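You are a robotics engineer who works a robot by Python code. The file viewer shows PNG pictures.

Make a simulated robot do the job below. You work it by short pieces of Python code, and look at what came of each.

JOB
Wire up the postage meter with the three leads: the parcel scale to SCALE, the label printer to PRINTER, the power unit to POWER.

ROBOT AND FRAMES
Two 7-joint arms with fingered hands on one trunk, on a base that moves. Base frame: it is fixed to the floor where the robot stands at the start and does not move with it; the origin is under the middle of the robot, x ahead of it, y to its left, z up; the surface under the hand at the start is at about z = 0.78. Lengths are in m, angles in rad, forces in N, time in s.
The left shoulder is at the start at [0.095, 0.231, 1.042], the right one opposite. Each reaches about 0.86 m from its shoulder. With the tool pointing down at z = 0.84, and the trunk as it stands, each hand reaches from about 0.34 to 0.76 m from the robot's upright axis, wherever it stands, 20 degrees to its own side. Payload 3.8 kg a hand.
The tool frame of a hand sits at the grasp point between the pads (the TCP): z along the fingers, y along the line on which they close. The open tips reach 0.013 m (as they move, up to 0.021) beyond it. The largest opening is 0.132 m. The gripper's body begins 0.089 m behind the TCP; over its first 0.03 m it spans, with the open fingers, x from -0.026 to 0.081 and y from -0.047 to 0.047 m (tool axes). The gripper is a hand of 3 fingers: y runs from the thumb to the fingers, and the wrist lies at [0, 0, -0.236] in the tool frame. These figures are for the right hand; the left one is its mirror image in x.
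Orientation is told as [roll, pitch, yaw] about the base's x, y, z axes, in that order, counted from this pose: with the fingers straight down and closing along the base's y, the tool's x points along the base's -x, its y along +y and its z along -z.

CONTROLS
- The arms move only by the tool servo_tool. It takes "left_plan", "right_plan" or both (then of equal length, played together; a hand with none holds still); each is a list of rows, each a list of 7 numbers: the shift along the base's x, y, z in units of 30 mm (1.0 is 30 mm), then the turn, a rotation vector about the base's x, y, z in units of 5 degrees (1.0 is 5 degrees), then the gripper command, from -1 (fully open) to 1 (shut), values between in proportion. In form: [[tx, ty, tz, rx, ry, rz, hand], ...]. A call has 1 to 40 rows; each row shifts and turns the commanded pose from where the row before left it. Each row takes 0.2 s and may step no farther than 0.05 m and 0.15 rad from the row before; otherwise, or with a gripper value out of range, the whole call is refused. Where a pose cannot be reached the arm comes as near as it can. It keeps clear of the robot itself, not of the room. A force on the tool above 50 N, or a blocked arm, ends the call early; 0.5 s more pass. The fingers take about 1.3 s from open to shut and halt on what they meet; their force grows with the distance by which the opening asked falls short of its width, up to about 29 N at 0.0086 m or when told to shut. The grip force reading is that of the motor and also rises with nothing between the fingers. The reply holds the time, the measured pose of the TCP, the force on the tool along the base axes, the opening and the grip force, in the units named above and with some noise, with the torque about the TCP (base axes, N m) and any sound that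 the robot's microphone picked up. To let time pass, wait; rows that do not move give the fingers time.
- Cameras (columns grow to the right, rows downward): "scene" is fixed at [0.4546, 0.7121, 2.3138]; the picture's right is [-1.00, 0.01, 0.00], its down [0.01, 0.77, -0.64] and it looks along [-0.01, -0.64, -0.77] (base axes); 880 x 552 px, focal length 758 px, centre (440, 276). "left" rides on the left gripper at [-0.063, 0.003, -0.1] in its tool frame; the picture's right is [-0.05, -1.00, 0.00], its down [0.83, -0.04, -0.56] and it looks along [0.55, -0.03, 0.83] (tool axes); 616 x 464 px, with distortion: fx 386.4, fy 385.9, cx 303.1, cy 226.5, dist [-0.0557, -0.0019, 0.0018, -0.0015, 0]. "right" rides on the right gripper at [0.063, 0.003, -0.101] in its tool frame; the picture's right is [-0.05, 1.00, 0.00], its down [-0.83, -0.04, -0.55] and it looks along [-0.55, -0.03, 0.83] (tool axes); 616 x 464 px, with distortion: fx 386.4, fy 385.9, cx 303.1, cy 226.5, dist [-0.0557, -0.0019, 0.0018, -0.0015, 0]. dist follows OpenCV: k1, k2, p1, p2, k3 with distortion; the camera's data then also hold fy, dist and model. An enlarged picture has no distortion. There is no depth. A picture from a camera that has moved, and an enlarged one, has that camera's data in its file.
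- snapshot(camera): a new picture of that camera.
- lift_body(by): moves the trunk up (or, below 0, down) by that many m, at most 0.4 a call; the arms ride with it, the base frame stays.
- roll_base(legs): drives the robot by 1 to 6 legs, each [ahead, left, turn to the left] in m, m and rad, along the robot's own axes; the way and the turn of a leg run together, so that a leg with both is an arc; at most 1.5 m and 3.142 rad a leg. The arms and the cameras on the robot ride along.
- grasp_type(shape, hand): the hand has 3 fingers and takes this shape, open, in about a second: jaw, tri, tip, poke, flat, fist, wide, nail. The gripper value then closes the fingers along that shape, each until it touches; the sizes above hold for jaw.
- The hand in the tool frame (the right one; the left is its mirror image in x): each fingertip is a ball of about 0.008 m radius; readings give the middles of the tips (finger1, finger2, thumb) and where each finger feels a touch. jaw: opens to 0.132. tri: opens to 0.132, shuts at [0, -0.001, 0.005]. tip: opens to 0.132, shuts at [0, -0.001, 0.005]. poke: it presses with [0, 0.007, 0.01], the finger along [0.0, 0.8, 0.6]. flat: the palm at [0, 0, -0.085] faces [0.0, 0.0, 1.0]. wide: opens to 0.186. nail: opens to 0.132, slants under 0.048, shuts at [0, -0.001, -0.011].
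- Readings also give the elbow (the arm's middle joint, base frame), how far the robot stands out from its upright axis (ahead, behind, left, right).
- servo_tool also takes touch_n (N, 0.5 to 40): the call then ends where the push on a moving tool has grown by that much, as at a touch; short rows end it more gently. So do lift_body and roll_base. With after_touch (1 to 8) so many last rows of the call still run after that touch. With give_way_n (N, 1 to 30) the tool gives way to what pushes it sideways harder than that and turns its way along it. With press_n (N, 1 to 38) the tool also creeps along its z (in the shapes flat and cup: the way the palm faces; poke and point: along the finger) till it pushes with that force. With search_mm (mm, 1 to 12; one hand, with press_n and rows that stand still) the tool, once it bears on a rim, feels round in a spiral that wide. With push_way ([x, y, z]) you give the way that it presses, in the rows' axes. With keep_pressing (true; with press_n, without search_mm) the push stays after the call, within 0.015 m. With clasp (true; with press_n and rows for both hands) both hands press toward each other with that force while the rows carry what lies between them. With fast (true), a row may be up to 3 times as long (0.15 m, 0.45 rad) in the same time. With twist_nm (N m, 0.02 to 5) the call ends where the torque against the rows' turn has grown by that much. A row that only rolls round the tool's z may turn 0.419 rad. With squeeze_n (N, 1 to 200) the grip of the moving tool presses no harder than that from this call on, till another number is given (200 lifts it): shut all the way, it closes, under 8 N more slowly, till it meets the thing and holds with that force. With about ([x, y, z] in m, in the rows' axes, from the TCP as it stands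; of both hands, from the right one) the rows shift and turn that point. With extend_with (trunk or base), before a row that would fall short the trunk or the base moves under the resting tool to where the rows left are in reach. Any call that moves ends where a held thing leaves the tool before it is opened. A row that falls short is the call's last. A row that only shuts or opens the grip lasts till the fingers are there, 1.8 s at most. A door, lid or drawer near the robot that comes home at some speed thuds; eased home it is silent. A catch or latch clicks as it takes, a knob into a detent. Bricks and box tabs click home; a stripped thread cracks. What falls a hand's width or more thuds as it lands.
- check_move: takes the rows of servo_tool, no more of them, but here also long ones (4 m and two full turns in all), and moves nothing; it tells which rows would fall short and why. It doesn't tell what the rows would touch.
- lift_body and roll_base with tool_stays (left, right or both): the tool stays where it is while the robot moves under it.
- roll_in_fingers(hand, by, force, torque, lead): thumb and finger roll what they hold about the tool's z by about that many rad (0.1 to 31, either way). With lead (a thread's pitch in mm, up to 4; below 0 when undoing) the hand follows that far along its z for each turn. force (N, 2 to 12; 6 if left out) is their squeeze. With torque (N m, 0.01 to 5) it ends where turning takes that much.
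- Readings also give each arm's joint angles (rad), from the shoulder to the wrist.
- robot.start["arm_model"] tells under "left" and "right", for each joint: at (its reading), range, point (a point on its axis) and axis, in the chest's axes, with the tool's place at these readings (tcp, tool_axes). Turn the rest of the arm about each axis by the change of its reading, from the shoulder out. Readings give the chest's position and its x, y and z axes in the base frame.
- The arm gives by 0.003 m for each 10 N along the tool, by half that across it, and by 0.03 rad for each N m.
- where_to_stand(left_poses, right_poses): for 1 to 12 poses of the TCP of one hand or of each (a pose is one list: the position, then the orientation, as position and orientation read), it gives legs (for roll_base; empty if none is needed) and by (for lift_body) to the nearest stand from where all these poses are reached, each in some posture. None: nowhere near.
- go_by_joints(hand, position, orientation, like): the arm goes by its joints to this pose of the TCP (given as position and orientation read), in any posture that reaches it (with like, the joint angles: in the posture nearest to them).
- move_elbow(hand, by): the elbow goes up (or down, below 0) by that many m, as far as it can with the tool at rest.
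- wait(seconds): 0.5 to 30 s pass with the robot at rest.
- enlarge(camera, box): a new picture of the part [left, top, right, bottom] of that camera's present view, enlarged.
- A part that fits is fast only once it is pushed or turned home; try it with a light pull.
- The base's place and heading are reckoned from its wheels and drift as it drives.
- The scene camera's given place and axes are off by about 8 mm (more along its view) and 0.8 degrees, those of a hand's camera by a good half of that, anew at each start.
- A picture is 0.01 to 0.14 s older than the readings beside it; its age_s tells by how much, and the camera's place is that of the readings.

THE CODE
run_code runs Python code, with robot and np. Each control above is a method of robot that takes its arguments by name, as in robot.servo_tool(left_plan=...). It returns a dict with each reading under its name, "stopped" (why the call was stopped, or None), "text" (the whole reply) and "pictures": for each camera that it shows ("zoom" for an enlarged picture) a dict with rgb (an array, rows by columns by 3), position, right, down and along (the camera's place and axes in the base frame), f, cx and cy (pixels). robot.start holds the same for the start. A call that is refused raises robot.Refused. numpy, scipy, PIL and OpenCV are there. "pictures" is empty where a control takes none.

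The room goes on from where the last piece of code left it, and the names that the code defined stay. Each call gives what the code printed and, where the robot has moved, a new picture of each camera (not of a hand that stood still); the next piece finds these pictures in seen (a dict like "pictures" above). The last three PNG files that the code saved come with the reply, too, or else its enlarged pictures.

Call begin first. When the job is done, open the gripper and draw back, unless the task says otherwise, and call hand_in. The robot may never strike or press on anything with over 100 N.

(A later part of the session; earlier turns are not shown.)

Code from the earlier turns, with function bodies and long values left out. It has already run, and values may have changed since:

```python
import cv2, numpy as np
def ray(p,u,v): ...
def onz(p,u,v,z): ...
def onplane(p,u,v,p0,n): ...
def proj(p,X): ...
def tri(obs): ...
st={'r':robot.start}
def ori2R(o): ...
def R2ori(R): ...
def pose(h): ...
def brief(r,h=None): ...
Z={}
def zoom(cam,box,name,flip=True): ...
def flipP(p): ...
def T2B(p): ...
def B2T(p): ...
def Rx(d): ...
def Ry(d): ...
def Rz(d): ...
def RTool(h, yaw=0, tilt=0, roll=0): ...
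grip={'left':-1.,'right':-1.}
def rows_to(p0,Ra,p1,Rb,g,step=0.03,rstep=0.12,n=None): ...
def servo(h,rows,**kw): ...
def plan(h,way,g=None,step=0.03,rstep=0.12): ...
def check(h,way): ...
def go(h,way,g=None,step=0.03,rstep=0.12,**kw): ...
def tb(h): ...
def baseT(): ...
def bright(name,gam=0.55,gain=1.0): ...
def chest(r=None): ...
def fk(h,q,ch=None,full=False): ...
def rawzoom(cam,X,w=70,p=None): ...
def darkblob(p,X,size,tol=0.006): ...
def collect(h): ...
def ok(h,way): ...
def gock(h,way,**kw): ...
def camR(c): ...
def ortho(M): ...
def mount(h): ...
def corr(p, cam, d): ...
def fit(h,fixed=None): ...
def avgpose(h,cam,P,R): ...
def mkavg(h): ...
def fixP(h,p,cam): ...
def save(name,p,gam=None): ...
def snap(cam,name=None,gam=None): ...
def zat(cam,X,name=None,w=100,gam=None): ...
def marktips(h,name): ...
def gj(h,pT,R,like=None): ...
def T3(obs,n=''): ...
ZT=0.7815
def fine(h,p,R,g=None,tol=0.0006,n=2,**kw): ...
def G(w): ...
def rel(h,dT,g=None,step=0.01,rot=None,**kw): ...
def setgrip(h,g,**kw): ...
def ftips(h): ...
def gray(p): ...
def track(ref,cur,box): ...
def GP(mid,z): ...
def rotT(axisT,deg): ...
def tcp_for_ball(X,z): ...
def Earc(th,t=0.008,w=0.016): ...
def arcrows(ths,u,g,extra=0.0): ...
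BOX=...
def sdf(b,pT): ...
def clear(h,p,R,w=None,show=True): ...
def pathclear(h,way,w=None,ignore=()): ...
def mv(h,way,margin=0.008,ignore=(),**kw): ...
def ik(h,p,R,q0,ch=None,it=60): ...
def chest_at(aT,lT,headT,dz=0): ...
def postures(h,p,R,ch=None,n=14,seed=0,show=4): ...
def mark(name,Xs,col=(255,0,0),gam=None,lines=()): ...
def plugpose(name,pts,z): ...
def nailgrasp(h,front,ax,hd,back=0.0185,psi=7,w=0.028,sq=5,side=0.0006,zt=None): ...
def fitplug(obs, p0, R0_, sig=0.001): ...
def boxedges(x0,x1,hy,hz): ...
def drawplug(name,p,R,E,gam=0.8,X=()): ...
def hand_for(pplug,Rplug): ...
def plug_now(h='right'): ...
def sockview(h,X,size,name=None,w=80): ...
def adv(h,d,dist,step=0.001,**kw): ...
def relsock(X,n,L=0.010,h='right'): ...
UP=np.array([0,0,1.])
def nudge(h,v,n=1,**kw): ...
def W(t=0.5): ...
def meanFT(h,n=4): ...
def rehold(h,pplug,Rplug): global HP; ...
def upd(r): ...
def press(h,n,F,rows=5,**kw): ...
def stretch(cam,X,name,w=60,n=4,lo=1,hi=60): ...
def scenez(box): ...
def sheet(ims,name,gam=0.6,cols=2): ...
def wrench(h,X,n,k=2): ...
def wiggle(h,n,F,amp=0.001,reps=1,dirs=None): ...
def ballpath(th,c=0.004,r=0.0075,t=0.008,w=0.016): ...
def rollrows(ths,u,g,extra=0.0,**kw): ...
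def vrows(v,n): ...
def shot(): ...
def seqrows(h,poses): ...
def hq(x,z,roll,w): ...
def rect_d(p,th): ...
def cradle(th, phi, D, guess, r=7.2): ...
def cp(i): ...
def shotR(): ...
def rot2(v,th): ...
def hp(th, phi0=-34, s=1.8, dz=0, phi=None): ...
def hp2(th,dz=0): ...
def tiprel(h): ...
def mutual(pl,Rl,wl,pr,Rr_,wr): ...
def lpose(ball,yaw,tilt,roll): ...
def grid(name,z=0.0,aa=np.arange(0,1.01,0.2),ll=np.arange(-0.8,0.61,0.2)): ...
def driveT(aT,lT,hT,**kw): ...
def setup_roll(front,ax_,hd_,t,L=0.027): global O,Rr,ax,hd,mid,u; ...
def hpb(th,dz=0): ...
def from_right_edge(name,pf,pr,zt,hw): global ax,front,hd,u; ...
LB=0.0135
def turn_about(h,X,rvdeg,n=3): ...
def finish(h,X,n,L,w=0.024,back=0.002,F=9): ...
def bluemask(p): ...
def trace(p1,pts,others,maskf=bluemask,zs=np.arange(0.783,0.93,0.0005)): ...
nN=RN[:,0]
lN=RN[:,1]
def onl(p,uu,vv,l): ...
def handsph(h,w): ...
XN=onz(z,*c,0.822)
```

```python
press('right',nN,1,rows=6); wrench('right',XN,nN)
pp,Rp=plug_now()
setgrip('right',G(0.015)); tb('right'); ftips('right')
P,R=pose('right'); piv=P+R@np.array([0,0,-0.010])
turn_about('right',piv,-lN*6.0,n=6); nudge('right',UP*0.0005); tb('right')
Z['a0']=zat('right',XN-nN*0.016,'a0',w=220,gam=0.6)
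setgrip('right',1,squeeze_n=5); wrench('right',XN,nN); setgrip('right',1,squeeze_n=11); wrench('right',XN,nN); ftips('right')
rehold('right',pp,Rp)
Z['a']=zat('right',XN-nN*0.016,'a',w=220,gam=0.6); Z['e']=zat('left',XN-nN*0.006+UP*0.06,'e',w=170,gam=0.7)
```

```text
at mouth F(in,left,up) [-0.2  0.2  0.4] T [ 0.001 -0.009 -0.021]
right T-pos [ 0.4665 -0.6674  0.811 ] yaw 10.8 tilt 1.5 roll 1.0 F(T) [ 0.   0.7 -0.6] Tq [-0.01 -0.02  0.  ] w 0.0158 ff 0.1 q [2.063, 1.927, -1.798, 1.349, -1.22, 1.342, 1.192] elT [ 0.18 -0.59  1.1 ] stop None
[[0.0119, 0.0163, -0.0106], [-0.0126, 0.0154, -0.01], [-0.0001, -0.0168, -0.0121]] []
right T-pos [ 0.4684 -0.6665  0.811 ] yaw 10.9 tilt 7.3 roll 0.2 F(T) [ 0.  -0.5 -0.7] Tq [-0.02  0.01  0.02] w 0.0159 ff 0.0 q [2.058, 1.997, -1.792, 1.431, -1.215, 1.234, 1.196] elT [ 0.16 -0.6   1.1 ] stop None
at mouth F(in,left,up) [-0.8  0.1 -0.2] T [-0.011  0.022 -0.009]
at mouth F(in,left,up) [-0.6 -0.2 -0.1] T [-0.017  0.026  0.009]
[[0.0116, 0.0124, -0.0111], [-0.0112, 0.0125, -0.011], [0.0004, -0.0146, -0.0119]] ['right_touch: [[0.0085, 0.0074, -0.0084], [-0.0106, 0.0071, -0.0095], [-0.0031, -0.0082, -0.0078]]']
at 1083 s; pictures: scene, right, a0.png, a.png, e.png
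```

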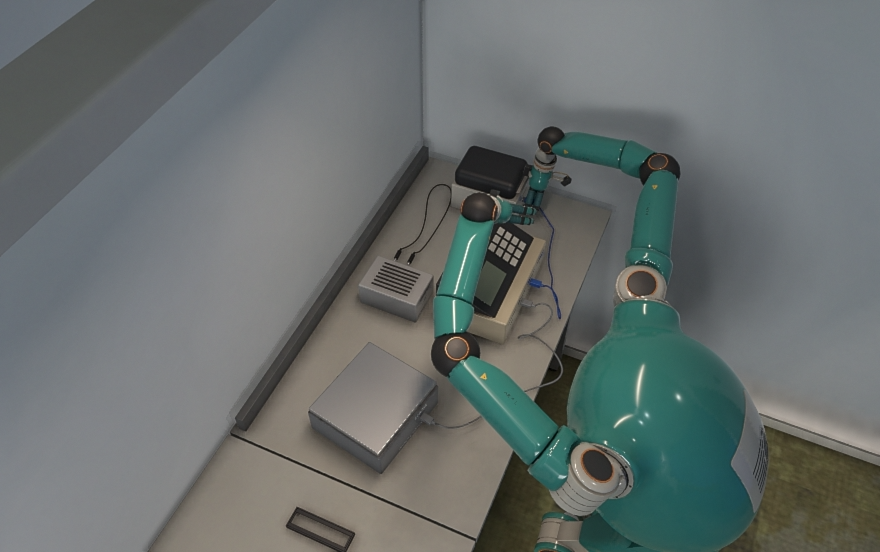

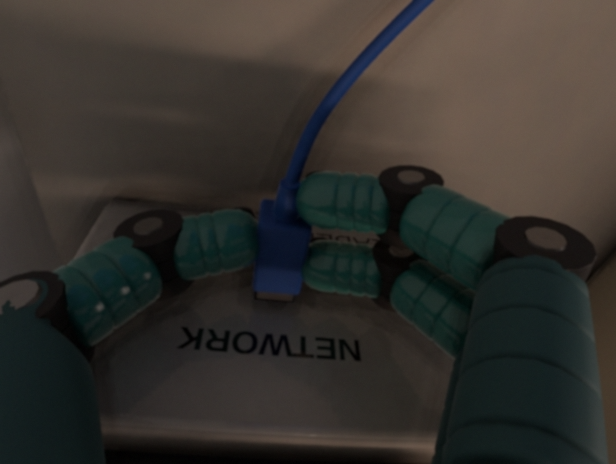

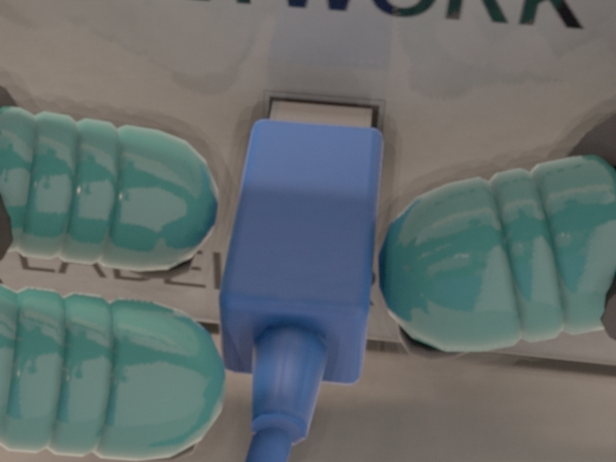

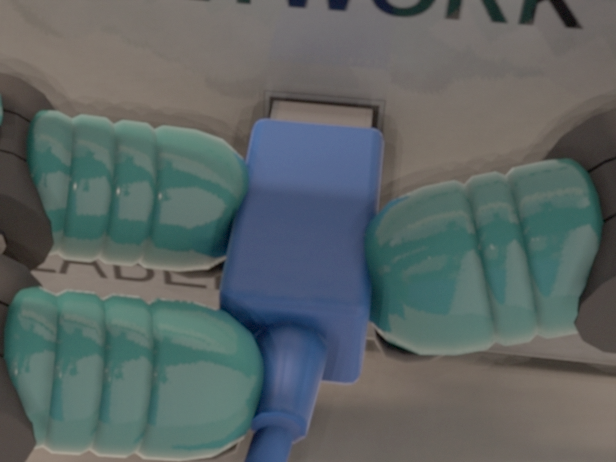

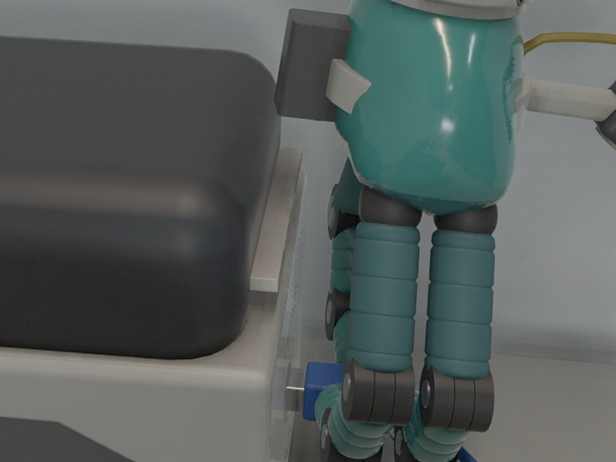

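```python
setgrip('right',1,squeeze_n=18); wrench('right',XN,nN)
g=grip['right']; rows=[]
for d in [lN,UP]:
    for s_ in [1,1,-1,-1,-1,-1,1,1]: rows.append(list(d*s_*0.0005/0.03)+[0,0,0,g])
for i in range(0,16,8):
    servo('right',rows[i:i+8],press_n=9,push_way=[float(x) for x in nN]); relsock(XN,nN,LB)
    pp,_=plug_now()
    if (pp-XN)@nN>0.0015: break
wrench('right',XN,nN); tb('right')
Z['a']=zat('right',XN-nN*0.016,'a',w=220,gam=0.6); Z['e']=zat('left',XN-nN*0.006+UP*0.06,'e',w=170,gam=0.7)
```

```text
at mouth F(in,left,up) [-0.6 -1.3  0.2] T [-0.001 -0.013 -0.   ]
nose rel socket mm: in 7.3 left -3.0 up 0.9 | F in -9.0 left 0.3 up 1.1 | None []
nose rel socket mm: in 7.5 left -3.0 up 0.8 | F in -8.2 left 0.3 up 1.4 | None []
at mouth F(in,left,up) [-8.7  0.6  1.1] T [-0.019  0.028 -0.042]
right T-pos [ 0.4683 -0.6685  0.812 ] yaw 10.8 tilt 7.1 roll 0.2 F(T) [-9.1  0.1  1.2] Tq [-0.03 -0.09 -0.02] w 0.0082 ff 18.2 q [2.049, 1.988, -1.791, 1.421, -1.211, 1.236, 1.192] elT [ 0.15 -0.6   1.1 ] stop None
at 1089 s; pictures: scene, a.png, e.png
```

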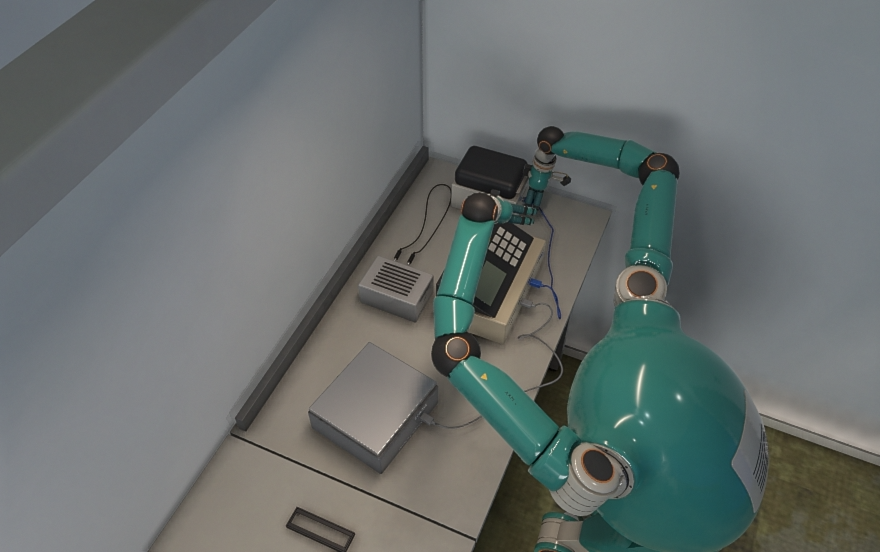

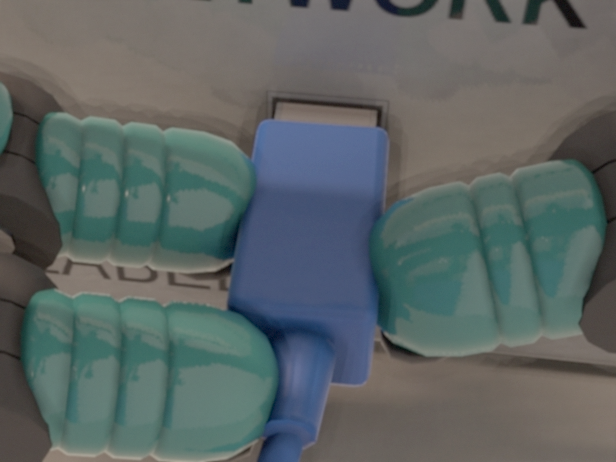

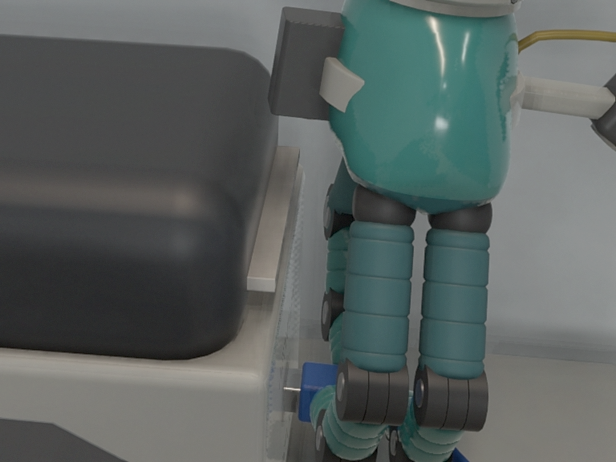

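```python
for i in range(0,16,8):
    r=servo('right',rows[i:i+8],press_n=11,push_way=[float(x) for x in nN]); relsock(XN,nN,LB)
    pp,_=plug_now()
    if (pp-XN)@nN>0.0005 or 'snap' in r['text']: break
wrench('right',XN,nN); tb('right')
Z['a']=zat('right',XN-nN*0.016,'a',w=220,gam=0.6); Z['e']=zat('left',XN-nN*0.006+UP*0.06,'e',w=170,gam=0.7)
```

```text
nose rel socket mm: in 7.8 left -3.1 up 0.8 | F in -10.9 left 0.1 up 1.0 | None []
nose rel socket mm: in 8.0 left -3.7 up 1.2 | F in -10.8 left 0.7 up 1.0 | None []
at mouth F(in,left,up) [-10.5   0.1   1.5] T [-0.034  0.067 -0.03 ]
right T-pos [ 0.4688 -0.6692  0.8124] yaw 10.8 tilt 7.0 roll 0.2 F(T) [-10.    0.6   1.1] Tq [-0.02 -0.05 -0.01] w 0.0081 ff 18.0 q [2.047, 1.984, -1.787, 1.415, -1.21, 1.237, 1.192] elT [ 0.15 -0.6   1.1 ] stop None
at 1094 s; pictures: scene, a.png, e.png
```

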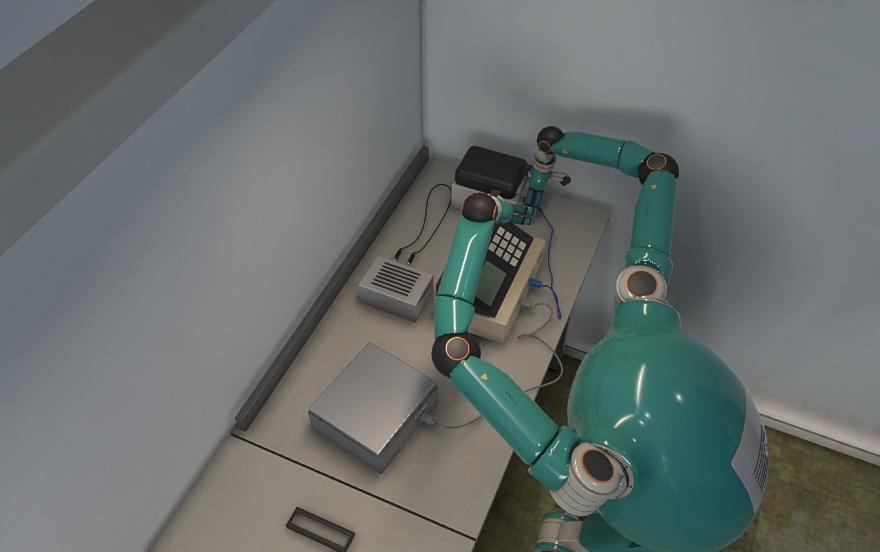

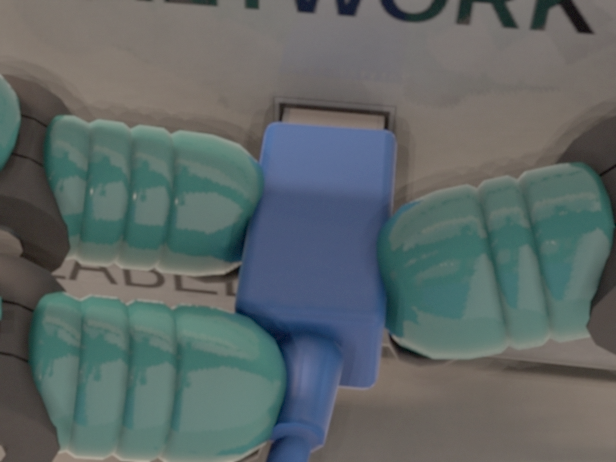

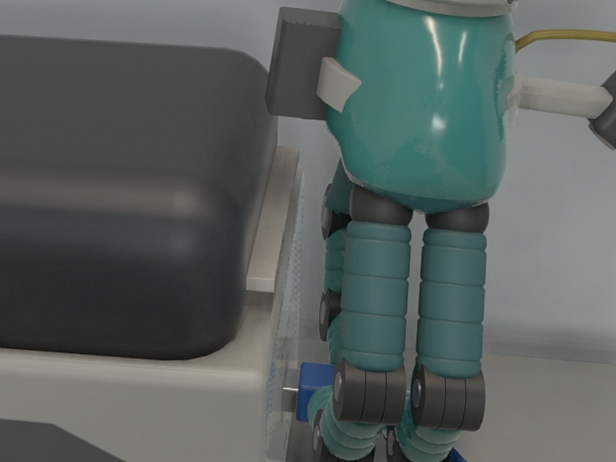

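```python
nudge('right',UP*0.0007); wrench('right',XN,nN,k=3)
for i in range(0,16,8):
    r=servo('right',rows[i:i+8],press_n=12,push_way=[float(x) for x in nN]); relsock(XN,nN,LB)
    pp,_=plug_now()
    if (pp-XN)@nN>0.0005 or 'snap' in r['text']: break
wrench('right',XN,nN,k=3); tb('right')
Z['a']=zat('right',XN-nN*0.016,'a',w=220,gam=0.6); Z['e']=zat('left',XN-nN*0.006+UP*0.06,'e',w=170,gam=0.7)
```

```text
at mouth F(in,left,up) [-10.    0.1   0. ] T [-0.008  0.023 -0.022]
nose rel socket mm: in 9.1 left -3.7 up 1.0 | F in -10.1 left 0.2 up 0.4 | None []
>> ['heard: snap']
nose rel socket mm: in 12.0 left -2.9 up 0.3 | F in -11.1 left 1.5 up 0.3 | None ['heard: snap']
at mouth F(in,left,up) [-10.    0.1  -0. ] T [-0.004  0.059 -0.04 ]
right T-pos [ 0.4728 -0.6683  0.8115] yaw 10.5 tilt 7.2 roll -0.1 F(T) [-9.5  0.6 -0.6] Tq [ 0.02 -0.06 -0.02] w 0.0077 ff 17.6 q [2.04, 1.976, -1.78, 1.408, -1.213, 1.234, 1.199] elT [ 0.16 -0.6   1.1 ] stop None
at 1101 s; pictures: scene, right, a.png, e.png
```

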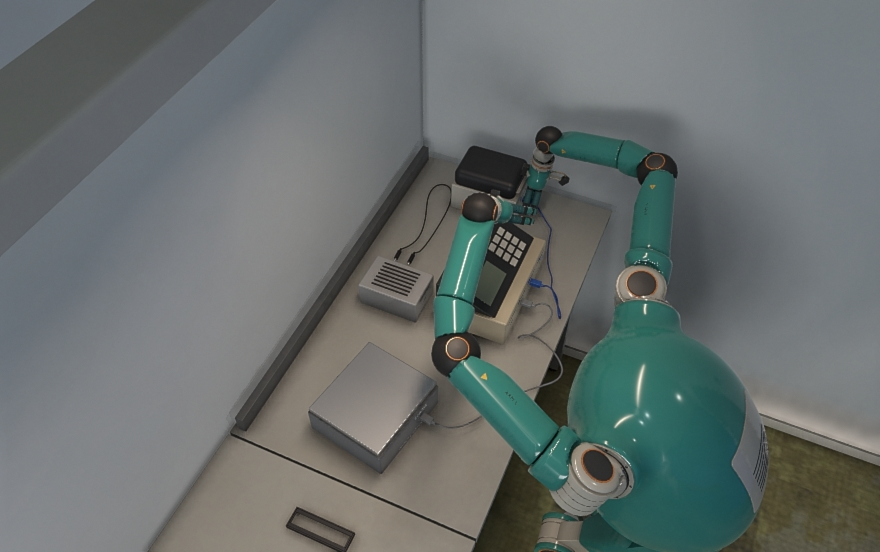

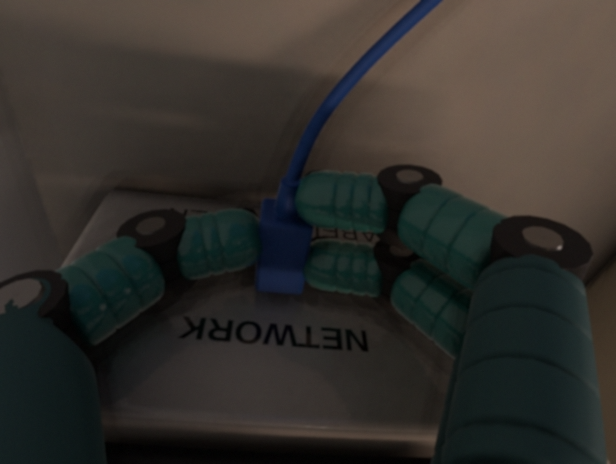

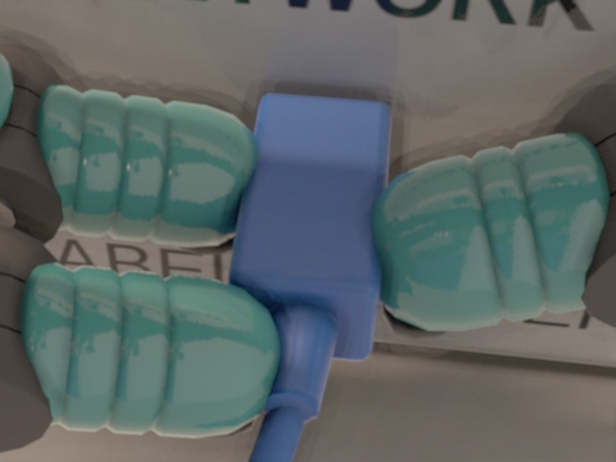

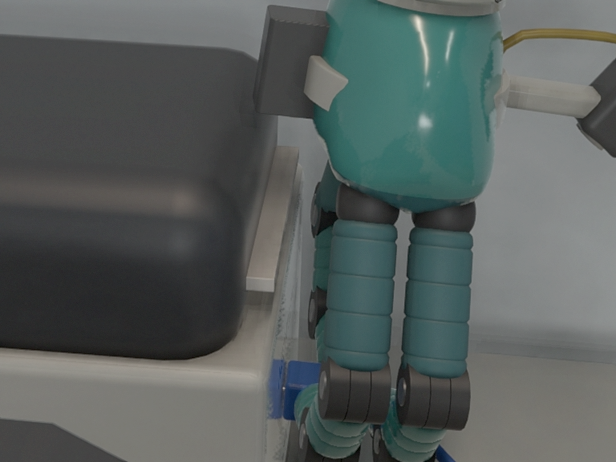

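```python
finish('right',XN,nN,LB,w=0.026,back=0.003)
nudge('right',-nN*0.008+UP*0.012,n=4,touch_n=3); nudge('right',-nN*0.01+UP*0.05,n=10,touch_n=3); tb('right')
Z['a']=zat('right',XN-nN*0.012,'a',w=150,gam=0.6); Z['e']=zat('left',XN-nN*0.016,'e',w=70,gam=0.7)
```

```text
nose rel socket mm: in 11.9 left -2.1 up 2.8 | F in 2.6 left -2.1 up -0.2 | None []
at mouth F(in,left,up) [ 2.4 -2.3  0.3] T [-0.037  0.038 -0.008]
nose rel socket mm: in 12.4 left -2.5 up 2.0 | F in -8.3 left 0.9 up 0.5 | None []
at mouth F(in,left,up) [-0.  -0.5  0.2] T [ 0.017  0.03  -0.031]
right T-pos [ 0.4711 -0.6669  0.8121] yaw 10.7 tilt 7.5 roll -0.1 F(T) [-0.4  0.4  0.1] Tq [0.02 0.02 0.  ] w 0.0248 ff 0.1 q [2.025, 1.995, -1.763, 1.433, -1.215, 1.227, 1.201] elT [ 0.15 -0.6   1.1 ] stop None
[[0.0124, 0.0202, -0.0107], [-0.013, 0.021, -0.0107], [0.0002, -0.0218, -0.0114]] []
right T-pos [ 0.4528 -0.6677  0.874 ] yaw 10.7 tilt 7.6 roll -0.0 F(T) [ 0.4 -0.7  1.2] Tq [-0.   -0.01  0.  ] w 0.0257 ff 0.0 q [2.063, 2.066, -1.611, 1.45, -1.257, 1.421, 1.213] elT [ 0.14 -0.59  1.11] stop None
at 1114 s; pictures: scene, right, a.png, e.png
```

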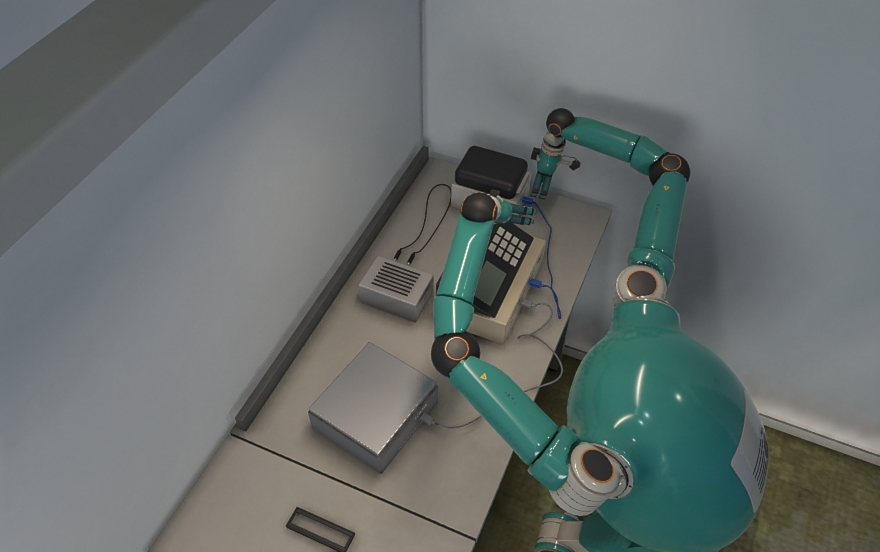

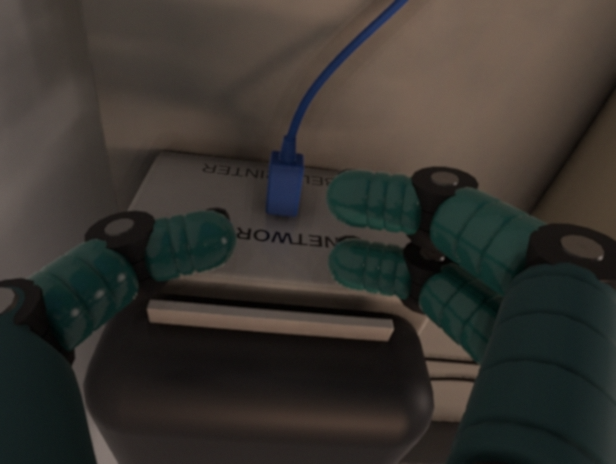

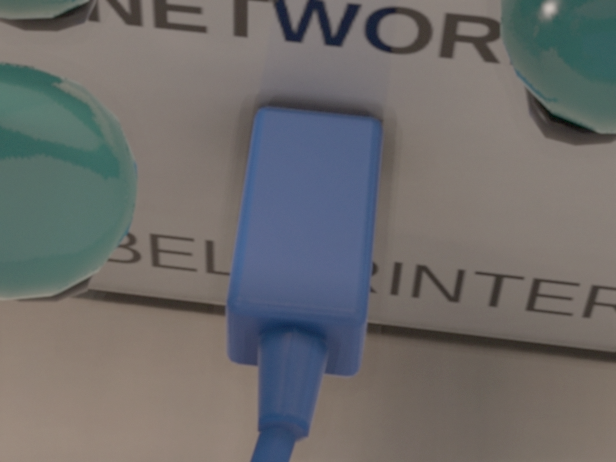

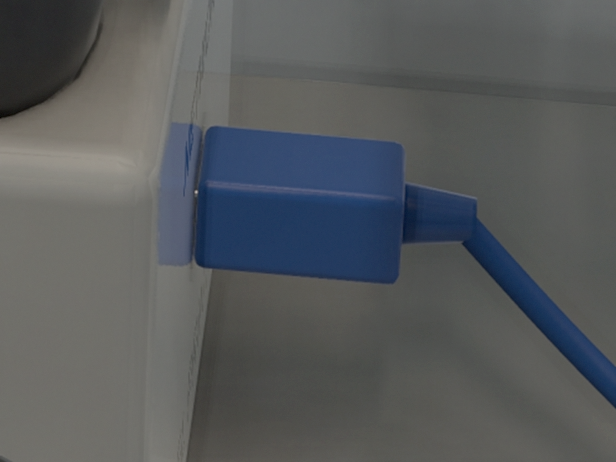

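```python
mv('left',[(T2B([0.47,-0.15,1.07]),RTool('left',-80,35)),(T2B([0.53,-0.05,0.97]),RTool('left',-70,25))],step=0.03)
mv('right',[(T2B([0.42,-0.65,0.98]),RTool('right',10,10))],step=0.03); setgrip('right',G(0.09))
mv('right',[(T2B([0.50,-0.5,1.04]),RTool('right',25,10)),(T2B([0.62,-0.40,1.01]),RTool('right',45,5))],step=0.03)
Z['r']=snap('right','r',gam=0.8); Z['l']=snap('left','l'); Z['a']=zat('right',T2B([0.735,-0.355,0.787]),'a',w=130,gam=0.6)
```

```text
left path [(0.0855, 'scale', 'tip'), (0.1121, 'meter3', 'tip'), (0.1329, 'meter2', 'tip')]
left T-pos [ 0.531  -0.0512  0.9684] yaw -70.2 tilt 25.0 roll 0.2 F(T) [-0.4  0.4  0.5] Tq [-0.03  0.01 -0.03] w 0.1313 ff 0.0 q [2.183, 0.986, -1.093, 1.773, -1.354, 1.391, 1.67] elT [0.4  0.31 1.1 ] stop None
right path [(0.0228, 'printer', 'tip'), (0.0318, 'wall', 'prox'), (0.0328, 'printer2', 'tip')]
right T-pos [ 0.4193 -0.6497  0.98  ] yaw 9.7 tilt 9.8 roll -0.1 F(T) [ 1.1  0.6 -0.3] Tq [ 0.04  0.01 -0.01] w 0.0257 ff 0.1 q [2.162, 2.152, -1.33, 1.492, -1.295, 1.747, 1.293] elT [ 0.11 -0.59  1.11] stop None
right path [(0.0389, 'wall', 'prox'), (0.0642, 'meter3', 'tip'), (0.0782, 'printer2', 'tip')]
right T-pos [ 0.6185 -0.3998  1.0106] yaw 45.6 tilt 5.0 roll 0.2 F(T) [1.  0.1 0.5] Tq [0.   0.02 0.01] w 0.0868 ff 0.1 q [2.264, 1.33, -1.246, 1.159, -1.375, 1.873, 1.182] elT [ 0.34 -0.49  1.13] stop None
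at 1123 s; pictures: scene, right, left, r.png, l.png, a.png
```

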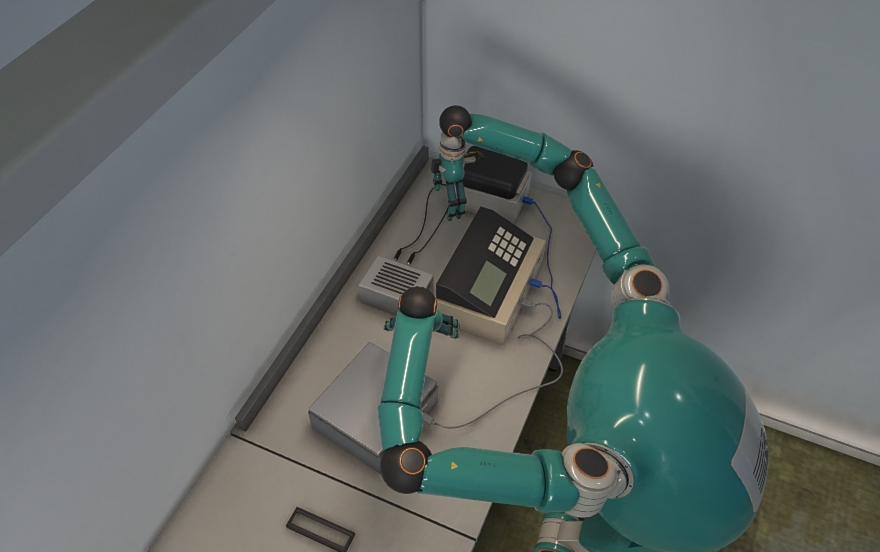

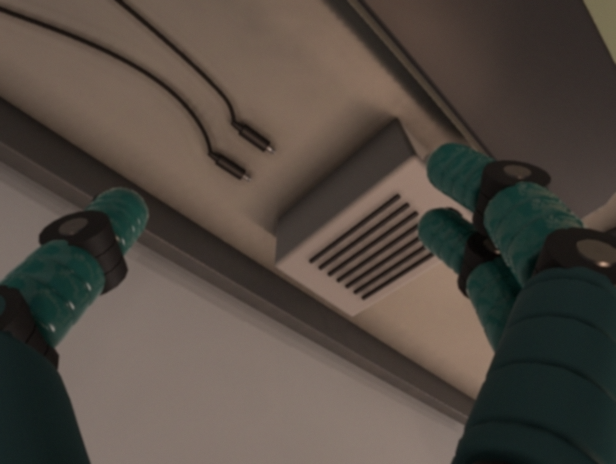

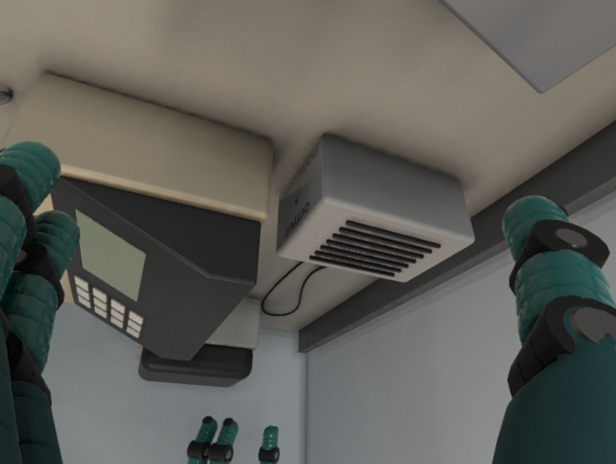

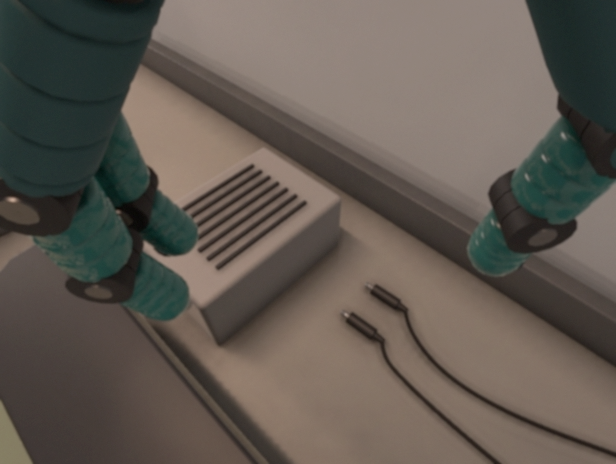

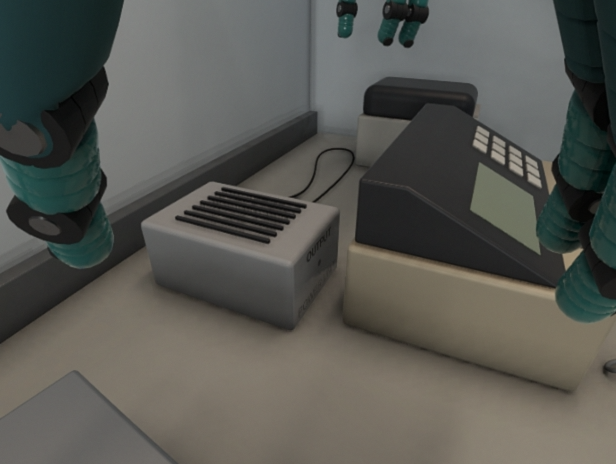

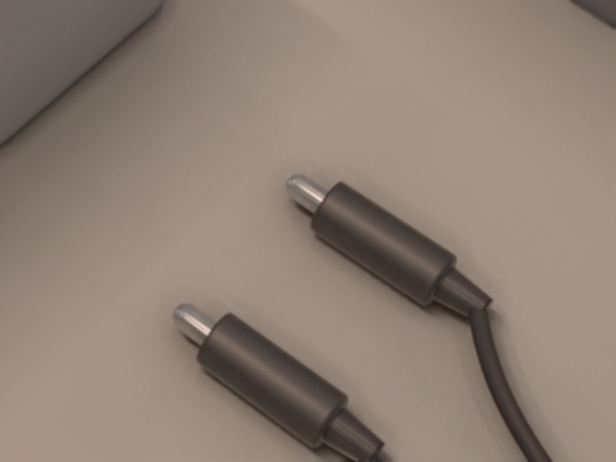

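```python
mv('left',[(T2B([0.44,0.02,1.02]),RTool('left',-70,25))],step=0.03)
mv('right',[(T2B([0.53,-0.33,1.04]),RTool('right',5,5))],step=0.03)
driveT(0.075,-0.07,8); tb('right'); tb('left')
upd(robot.grasp_type(shape='jaw',hand='right')); grip['right']=-1
mv('right',[(T2B([0.68,-0.24,0.985]),RTool('right',0,0))],step=0.03)
mv('left',[(T2B([0.56,0.02,0.96]),RTool('left',-75,30))],step=0.03)
Z['r']=snap('right','r',gam=0.8); Z['l']=snap('left','l')
```

```text
left path [(0.0848, 'scale', 'tip'), (0.1169, 'meter3', 'tip'), (0.1326, 'meter2', 'tip')]
left T-pos [0.4396 0.024  1.0212] yaw -69.9 tilt 24.9 roll -0.1 F(T) [ 0.3  0.1 -0.3] Tq [-0.   -0.01  0.  ] w 0.1313 ff 0.0 q [2.236, 1.285, -0.97, 2.082, -1.136, 1.454, 1.768] elT [0.34 0.39 1.13] stop None
right path [(0.0649, 'meter3', 'tip'), (0.1018, 'meter2', 'tip'), (0.1288, 'meter', 'tip')]
right T-pos [ 0.5297 -0.3307  1.0391] yaw 4.7 tilt 5.2 roll -0.3 F(T) [ 0.   0.2 -0.2] Tq [ 0.04  0.02 -0.01] w 0.0868 ff 0.0 q [2.353, 1.44, -1.204, 1.644, -1.255, 1.911, 2.306] elT [ 0.31 -0.51  1.15] stop None
base T [ 0.0773 -0.0709] head 8.594366926962346
None
right T-pos [ 0.6269 -0.2756  1.0388] yaw 12.8 tilt 5.2 roll -0.1 F(T) [-0.  -0.4 -0.2] Tq [-0.   -0.02  0.  ] w 0.0868 ff 0.1 q [2.353, 1.44, -1.204, 1.642, -1.251, 1.911, 2.302] elT [ 0.43 -0.49  1.15] stop None
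left T-pos [0.489  0.0623 1.0201] yaw -61.9 tilt 24.7 roll -0.2 F(T) [0.3 0.3 1.1] Tq [-0.   -0.01  0.  ] w 0.1313 ff 0.1 q [2.236, 1.281, -0.972, 2.08, -1.134, 1.456, 1.768] elT [0.34 0.41 1.13] stop None
right path [(0.0902, 'meter3', 'tip'), (0.1146, 'power', 'tip'), (0.1211, 'meter2', 'tip')]
right T-pos [ 0.6805 -0.239   0.9864] yaw 0.0 tilt -0.3 roll 0.1 F(T) [-0.4  0.2 -0.4] Tq [-0.03 -0.   -0.05] w 0.1309 ff 0.0 q [2.276, 1.239, -1.278, 1.407, -1.311, 1.861, 2.442] elT [ 0.47 -0.44  1.13] stop None
left path [(0.0697, 'scale', 'tip'), (0.1602, 'table', 'tip'), (0.1912, 'meter3', 'tip')]
left T-pos [0.56   0.0216 0.9612] yaw -74.8 tilt 30.1 roll -0.2 F(T) [-0.3 -0.9 -1.4] Tq [-0.    0.01 -0.01] w 0.1313 ff 0.1 q [2.063, 1.105, -1.016, 1.876, -1.25, 1.318, 1.408] elT [0.39 0.38 1.08] stop None
at 1131 s; pictures: scene, right, left, r.png, l.png
```

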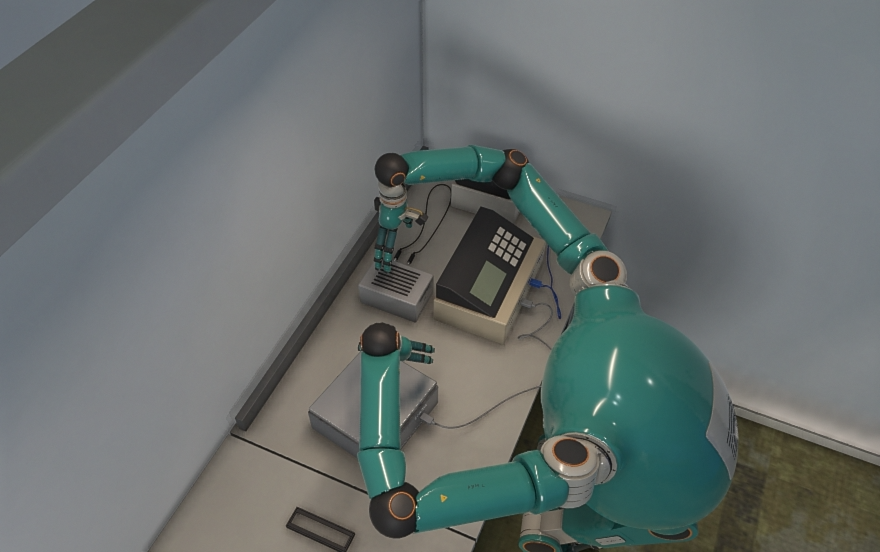

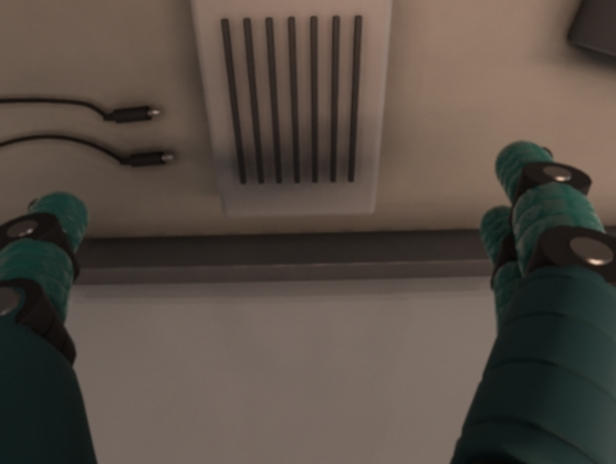

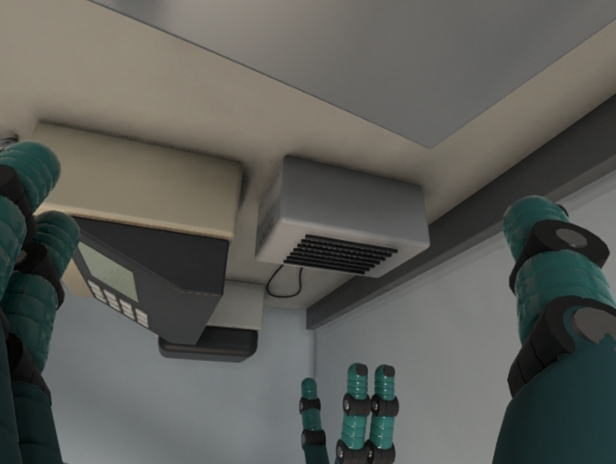

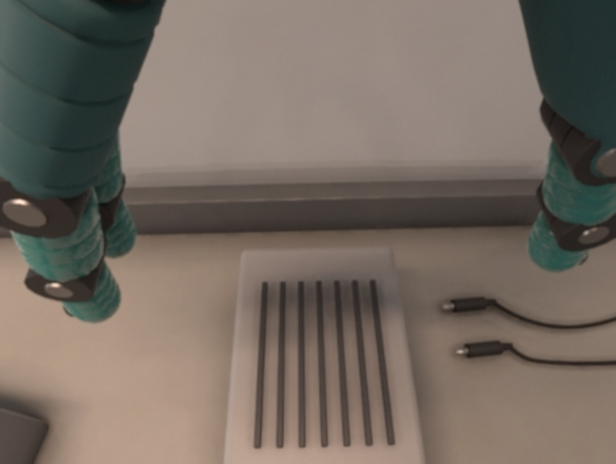

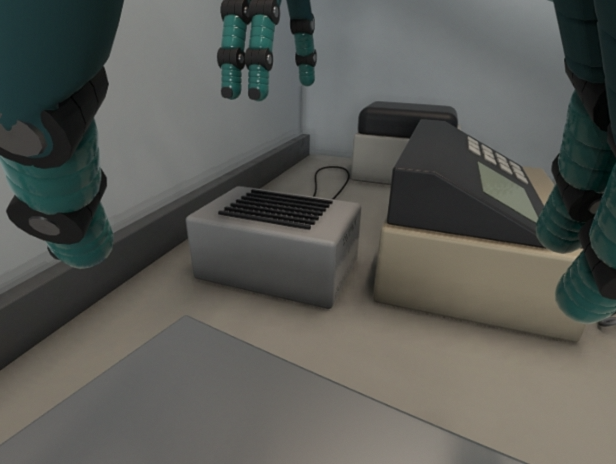

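```python
Rr0=Z['r']; L=Z['l']
for nm,a_,b_ in [('top back left',(241,250),(186,219)),('top back right',(392,248),(239,186)),('rib front left',(258,447),(311,228)),('rib front right',(391,444),(332,203)),('rib back left',(265,283),(219,213))]:
    X,res=tri([(Rr0,*a_),(L,*b_)]); print(nm,B2T(X),np.round(res,4))
for nm,uv in dict(tl=(241,250),tr=(392,248),l2=(224,462),r2=(424,462)).items(): print(nm,B2T(onz(Rr0,*uv,0.855)))
for nm,uv in dict(rail_l=(130,235),rail_r=(520,226)).items(): print(nm,B2T(onz(Rr0,*uv,ZT)))
for nm,uv in dict(pfar_tip=(442,307),pfar_rear=(488,303),pnear_tip=(456,352),pnear_rear=(503,347)).items(): print(nm,B2T(onz(Rr0,*uv,ZT+0.0055)))
for nm,uv in dict(unit_fl=(331,309),unit_bl=(192,277),unit_fr=(356,262),meter_bl=(373,301),meter_fl=(578,341),loop=(333,167)).items(): print(nm,B2T(onz(L,*uv,ZT)))
print('wall top of rail',B2T(onz(Rr0,300,199,0.82)),B2T(onz(Rr0,300,184,0.82)))
```

```text
top back left [ 0.7634 -0.1869  0.8539] [0.0016 0.0016]
top back right [ 0.7591 -0.2939  0.8557] [0.0016 0.0016]
rib front left [ 0.6362 -0.2025  0.8574] [0.002 0.002]
rib front right [ 0.6345 -0.2735  0.8572] [0.0018 0.0018]
rib back left [ 0.735  -0.2047  0.8574] [0.0012 0.0012]
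tl [ 0.7645 -0.1864  0.855 ]
tr [ 0.7613 -0.2938  0.855 ]
l2 [ 0.6317 -0.1837  0.855 ]
r2 [ 0.6266 -0.2898  0.855 ]
rail_l [ 0.8325 -0.0639  0.7815]
rail_r [ 0.8261 -0.4459  0.7815]
pfar_tip [ 0.7429 -0.3456  0.787 ]
pfar_rear [ 0.7443 -0.386   0.787 ]
pnear_tip [ 0.7042 -0.3481  0.787 ]
pnear_rear [ 0.7058 -0.3871  0.787 ]
unit_fl [ 0.6064 -0.1862  0.7815]
unit_bl [ 0.7664 -0.1901  0.7815]
unit_fr [ 0.6028 -0.2861  0.7815]
meter_bl [ 0.5697 -0.2134  0.7815]
meter_fl [ 0.3809 -0.2118  0.7815]
loop [ 0.7357 -0.6751  0.7815]
wall top of rail [ 0.838  -0.2298  0.82  ] [ 0.8558 -0.2303  0.82  ]
at 1131 s; pictures: none, as the robot has not moved
```

```python
U0=T2B([0.684,-0.2385,0]); hU=-1.4; RU=RTool('right',hU,0)
BOX['power']=(0.684,-0.2385,-1.4,0.080,0.0535,0.78,0.856); BOX['rail']=(0.86,-0.25,-1,0.031,0.5,0.78,0.82); BOX['back']=(0.958,0,0,0.1,2,0,2.0)
mv('right',[(GP(U0,0.89),RU)],step=0.02)
go('right',[(GP(U0,0.842),RU)],step=0.004,touch_n=3); tb('right'); ftips('right')
setgrip('right',1,squeeze_n=7); tb('right'); ftips('right')
setgrip('right',1,squeeze_n=27); W(0.5); tb('right'); ftips('right'); print(st['r']['right_mean force'])
rel('right',[0,0,0.007],step=0.001); W(1); tb('right'); print(B2T(st['r']['right_mean force']))
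Z['e']=zat('left',GP(U0,0.82),'e',w=260)
```

```text
right path [(0.0272, 'power', 'tip'), (0.0578, 'meter3', 'cam'), (0.09, 'meter2', 'cam')]
right T-pos [ 0.6834 -0.238   0.8905] yaw -1.7 tilt -0.2 roll -0.1 F(T) [-0.6  0.2 -0.5] Tq [ 0.03 -0.03  0.04] w 0.1309 ff 0.1 q [2.101, 1.265, -1.306, 1.538, -1.379, 1.67, 2.51] elT [ 0.48 -0.45  1.09] stop None
right T-pos [ 0.6845 -0.2401  0.8397] yaw -1.4 tilt 0.1 roll -0.2 F(T) [-0.2  0.8  0.4] Tq [-0.05 -0.02  0.01] w 0.1309 ff 0.0 q [2.044, 1.271, -1.361, 1.578, -1.415, 1.56, 2.515] elT [ 0.48 -0.46  1.07] stop None
[[0.012, 0.0737, 0.0055], [-0.0121, 0.0738, 0.0049], [0.0003, -0.0757, 0.0042]] []
right T-pos [ 0.6843 -0.24    0.84  ] yaw -1.4 tilt 0.1 roll -0.2 F(T) [0.6 1.3 0.5] Tq [-0.05  0.02  0.02] w 0.1093 ff 7.1 q [2.044, 1.271, -1.361, 1.58, -1.415, 1.559, 2.513] elT [ 0.48 -0.46  1.07] stop None
[[0.0115, 0.0625, 0.0048], [-0.011, 0.0628, 0.0046], [-0.0004, -0.0613, 0.0047]] ['right_touch: [[0.0116, 0.0557, 0.0056], [-0.0122, 0.057, 0.0055], [-0.0001, -0.0539, 0.0038]]']
right T-pos [ 0.6844 -0.2404  0.8398] yaw -1.4 tilt 0.1 roll -0.1 F(T) [ 0.  -1.   0.1] Tq [ 0.08 -0.01  0.03] w 0.1051 ff 26.9 q [2.044, 1.272, -1.361, 1.58, -1.415, 1.559, 2.513] elT [ 0.48 -0.46  1.08] stop None
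[[0.0113, 0.0627, 0.0049], [-0.0121, 0.0614, 0.0041], [0.0003, -0.0589, 0.0049]] ['right_touch: [[0.0116, 0.0571, 0.0046], [-0.0119, 0.0566, 0.0051], [-0.0004, -0.0536, 0.0037]]']
[-0.37, -0.84, -0.24]
right T-pos [ 0.6862 -0.2416  0.8414] yaw -1.4 tilt -0.1 roll -0.2 F(T) [ -0.8  -0.4 -18.3] Tq [-0.   -0.01  0.02] w 0.1051 ff 26.8 q [2.046, 1.274, -1.358, 1.576, -1.414, 1.564, 2.51] elT [ 0.48 -0.46  1.07] stop None
[ -0.6003   0.2317 -18.45  ]
at 1141 s; pictures: scene, right, e.png
```

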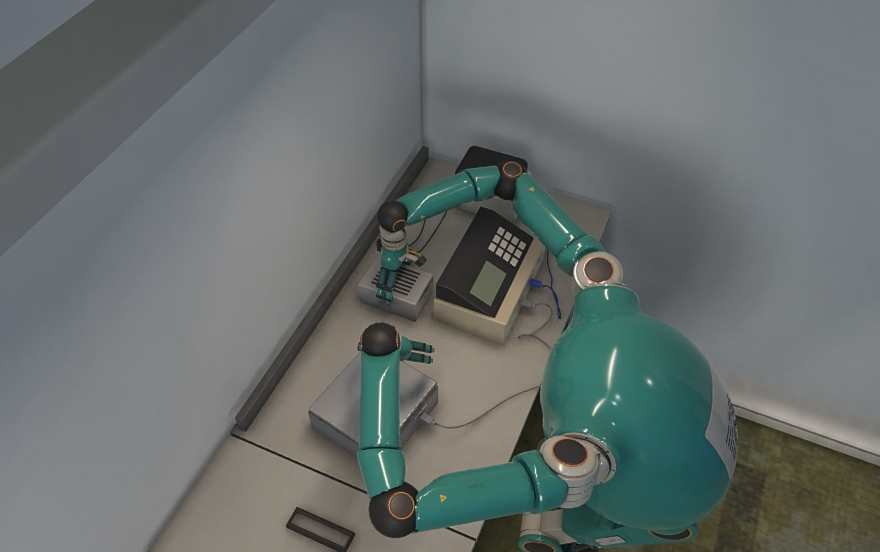

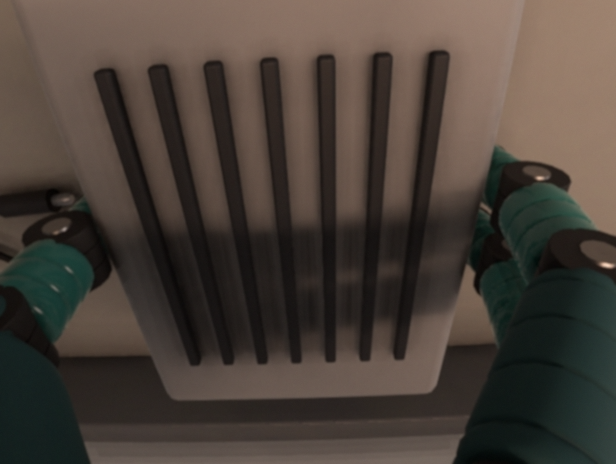

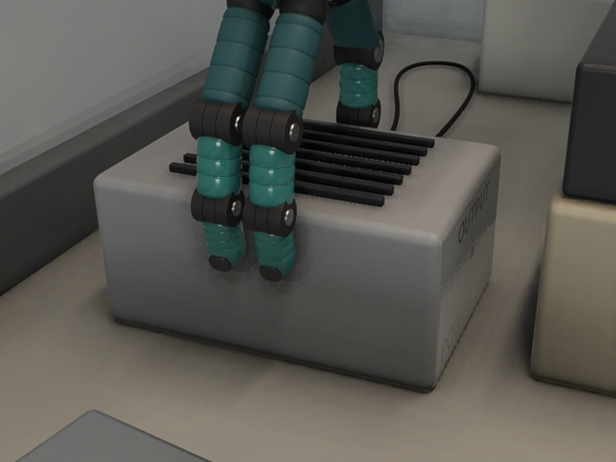

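```python
rel('right',[0,0,0.0012],step=0.0006); W(1); tb('right'); print(B2T(st['r']['right_mean force'])); ftips('right')
Z['e']=zat('left',GP(U0,0.80),'e',w=200)
```

```text
right T-pos [ 0.6863 -0.2399  0.8412] yaw -1.4 tilt -0.1 roll -0.2 F(T) [  0.2   0.7 -19.9] Tq [ 0.   -0.01  0.01] w 0.1051 ff 27.0 q [2.047, 1.271, -1.358, 1.576, -1.414, 1.567, 2.512] elT [ 0.48 -0.45  1.08] stop None
[  0.0872  -0.1911 -19.51  ]
[[0.0121, 0.0612, 0.0063], [-0.0121, 0.0602, 0.0065], [0.0003, -0.0589, 0.0049]] ['right_touch: [[0.0116, 0.0565, 0.0059], [-0.0123, 0.0555, 0.0056], [0.0, -0.0534, 0.0028]]']
at 1143 s; pictures: scene, e.png
```

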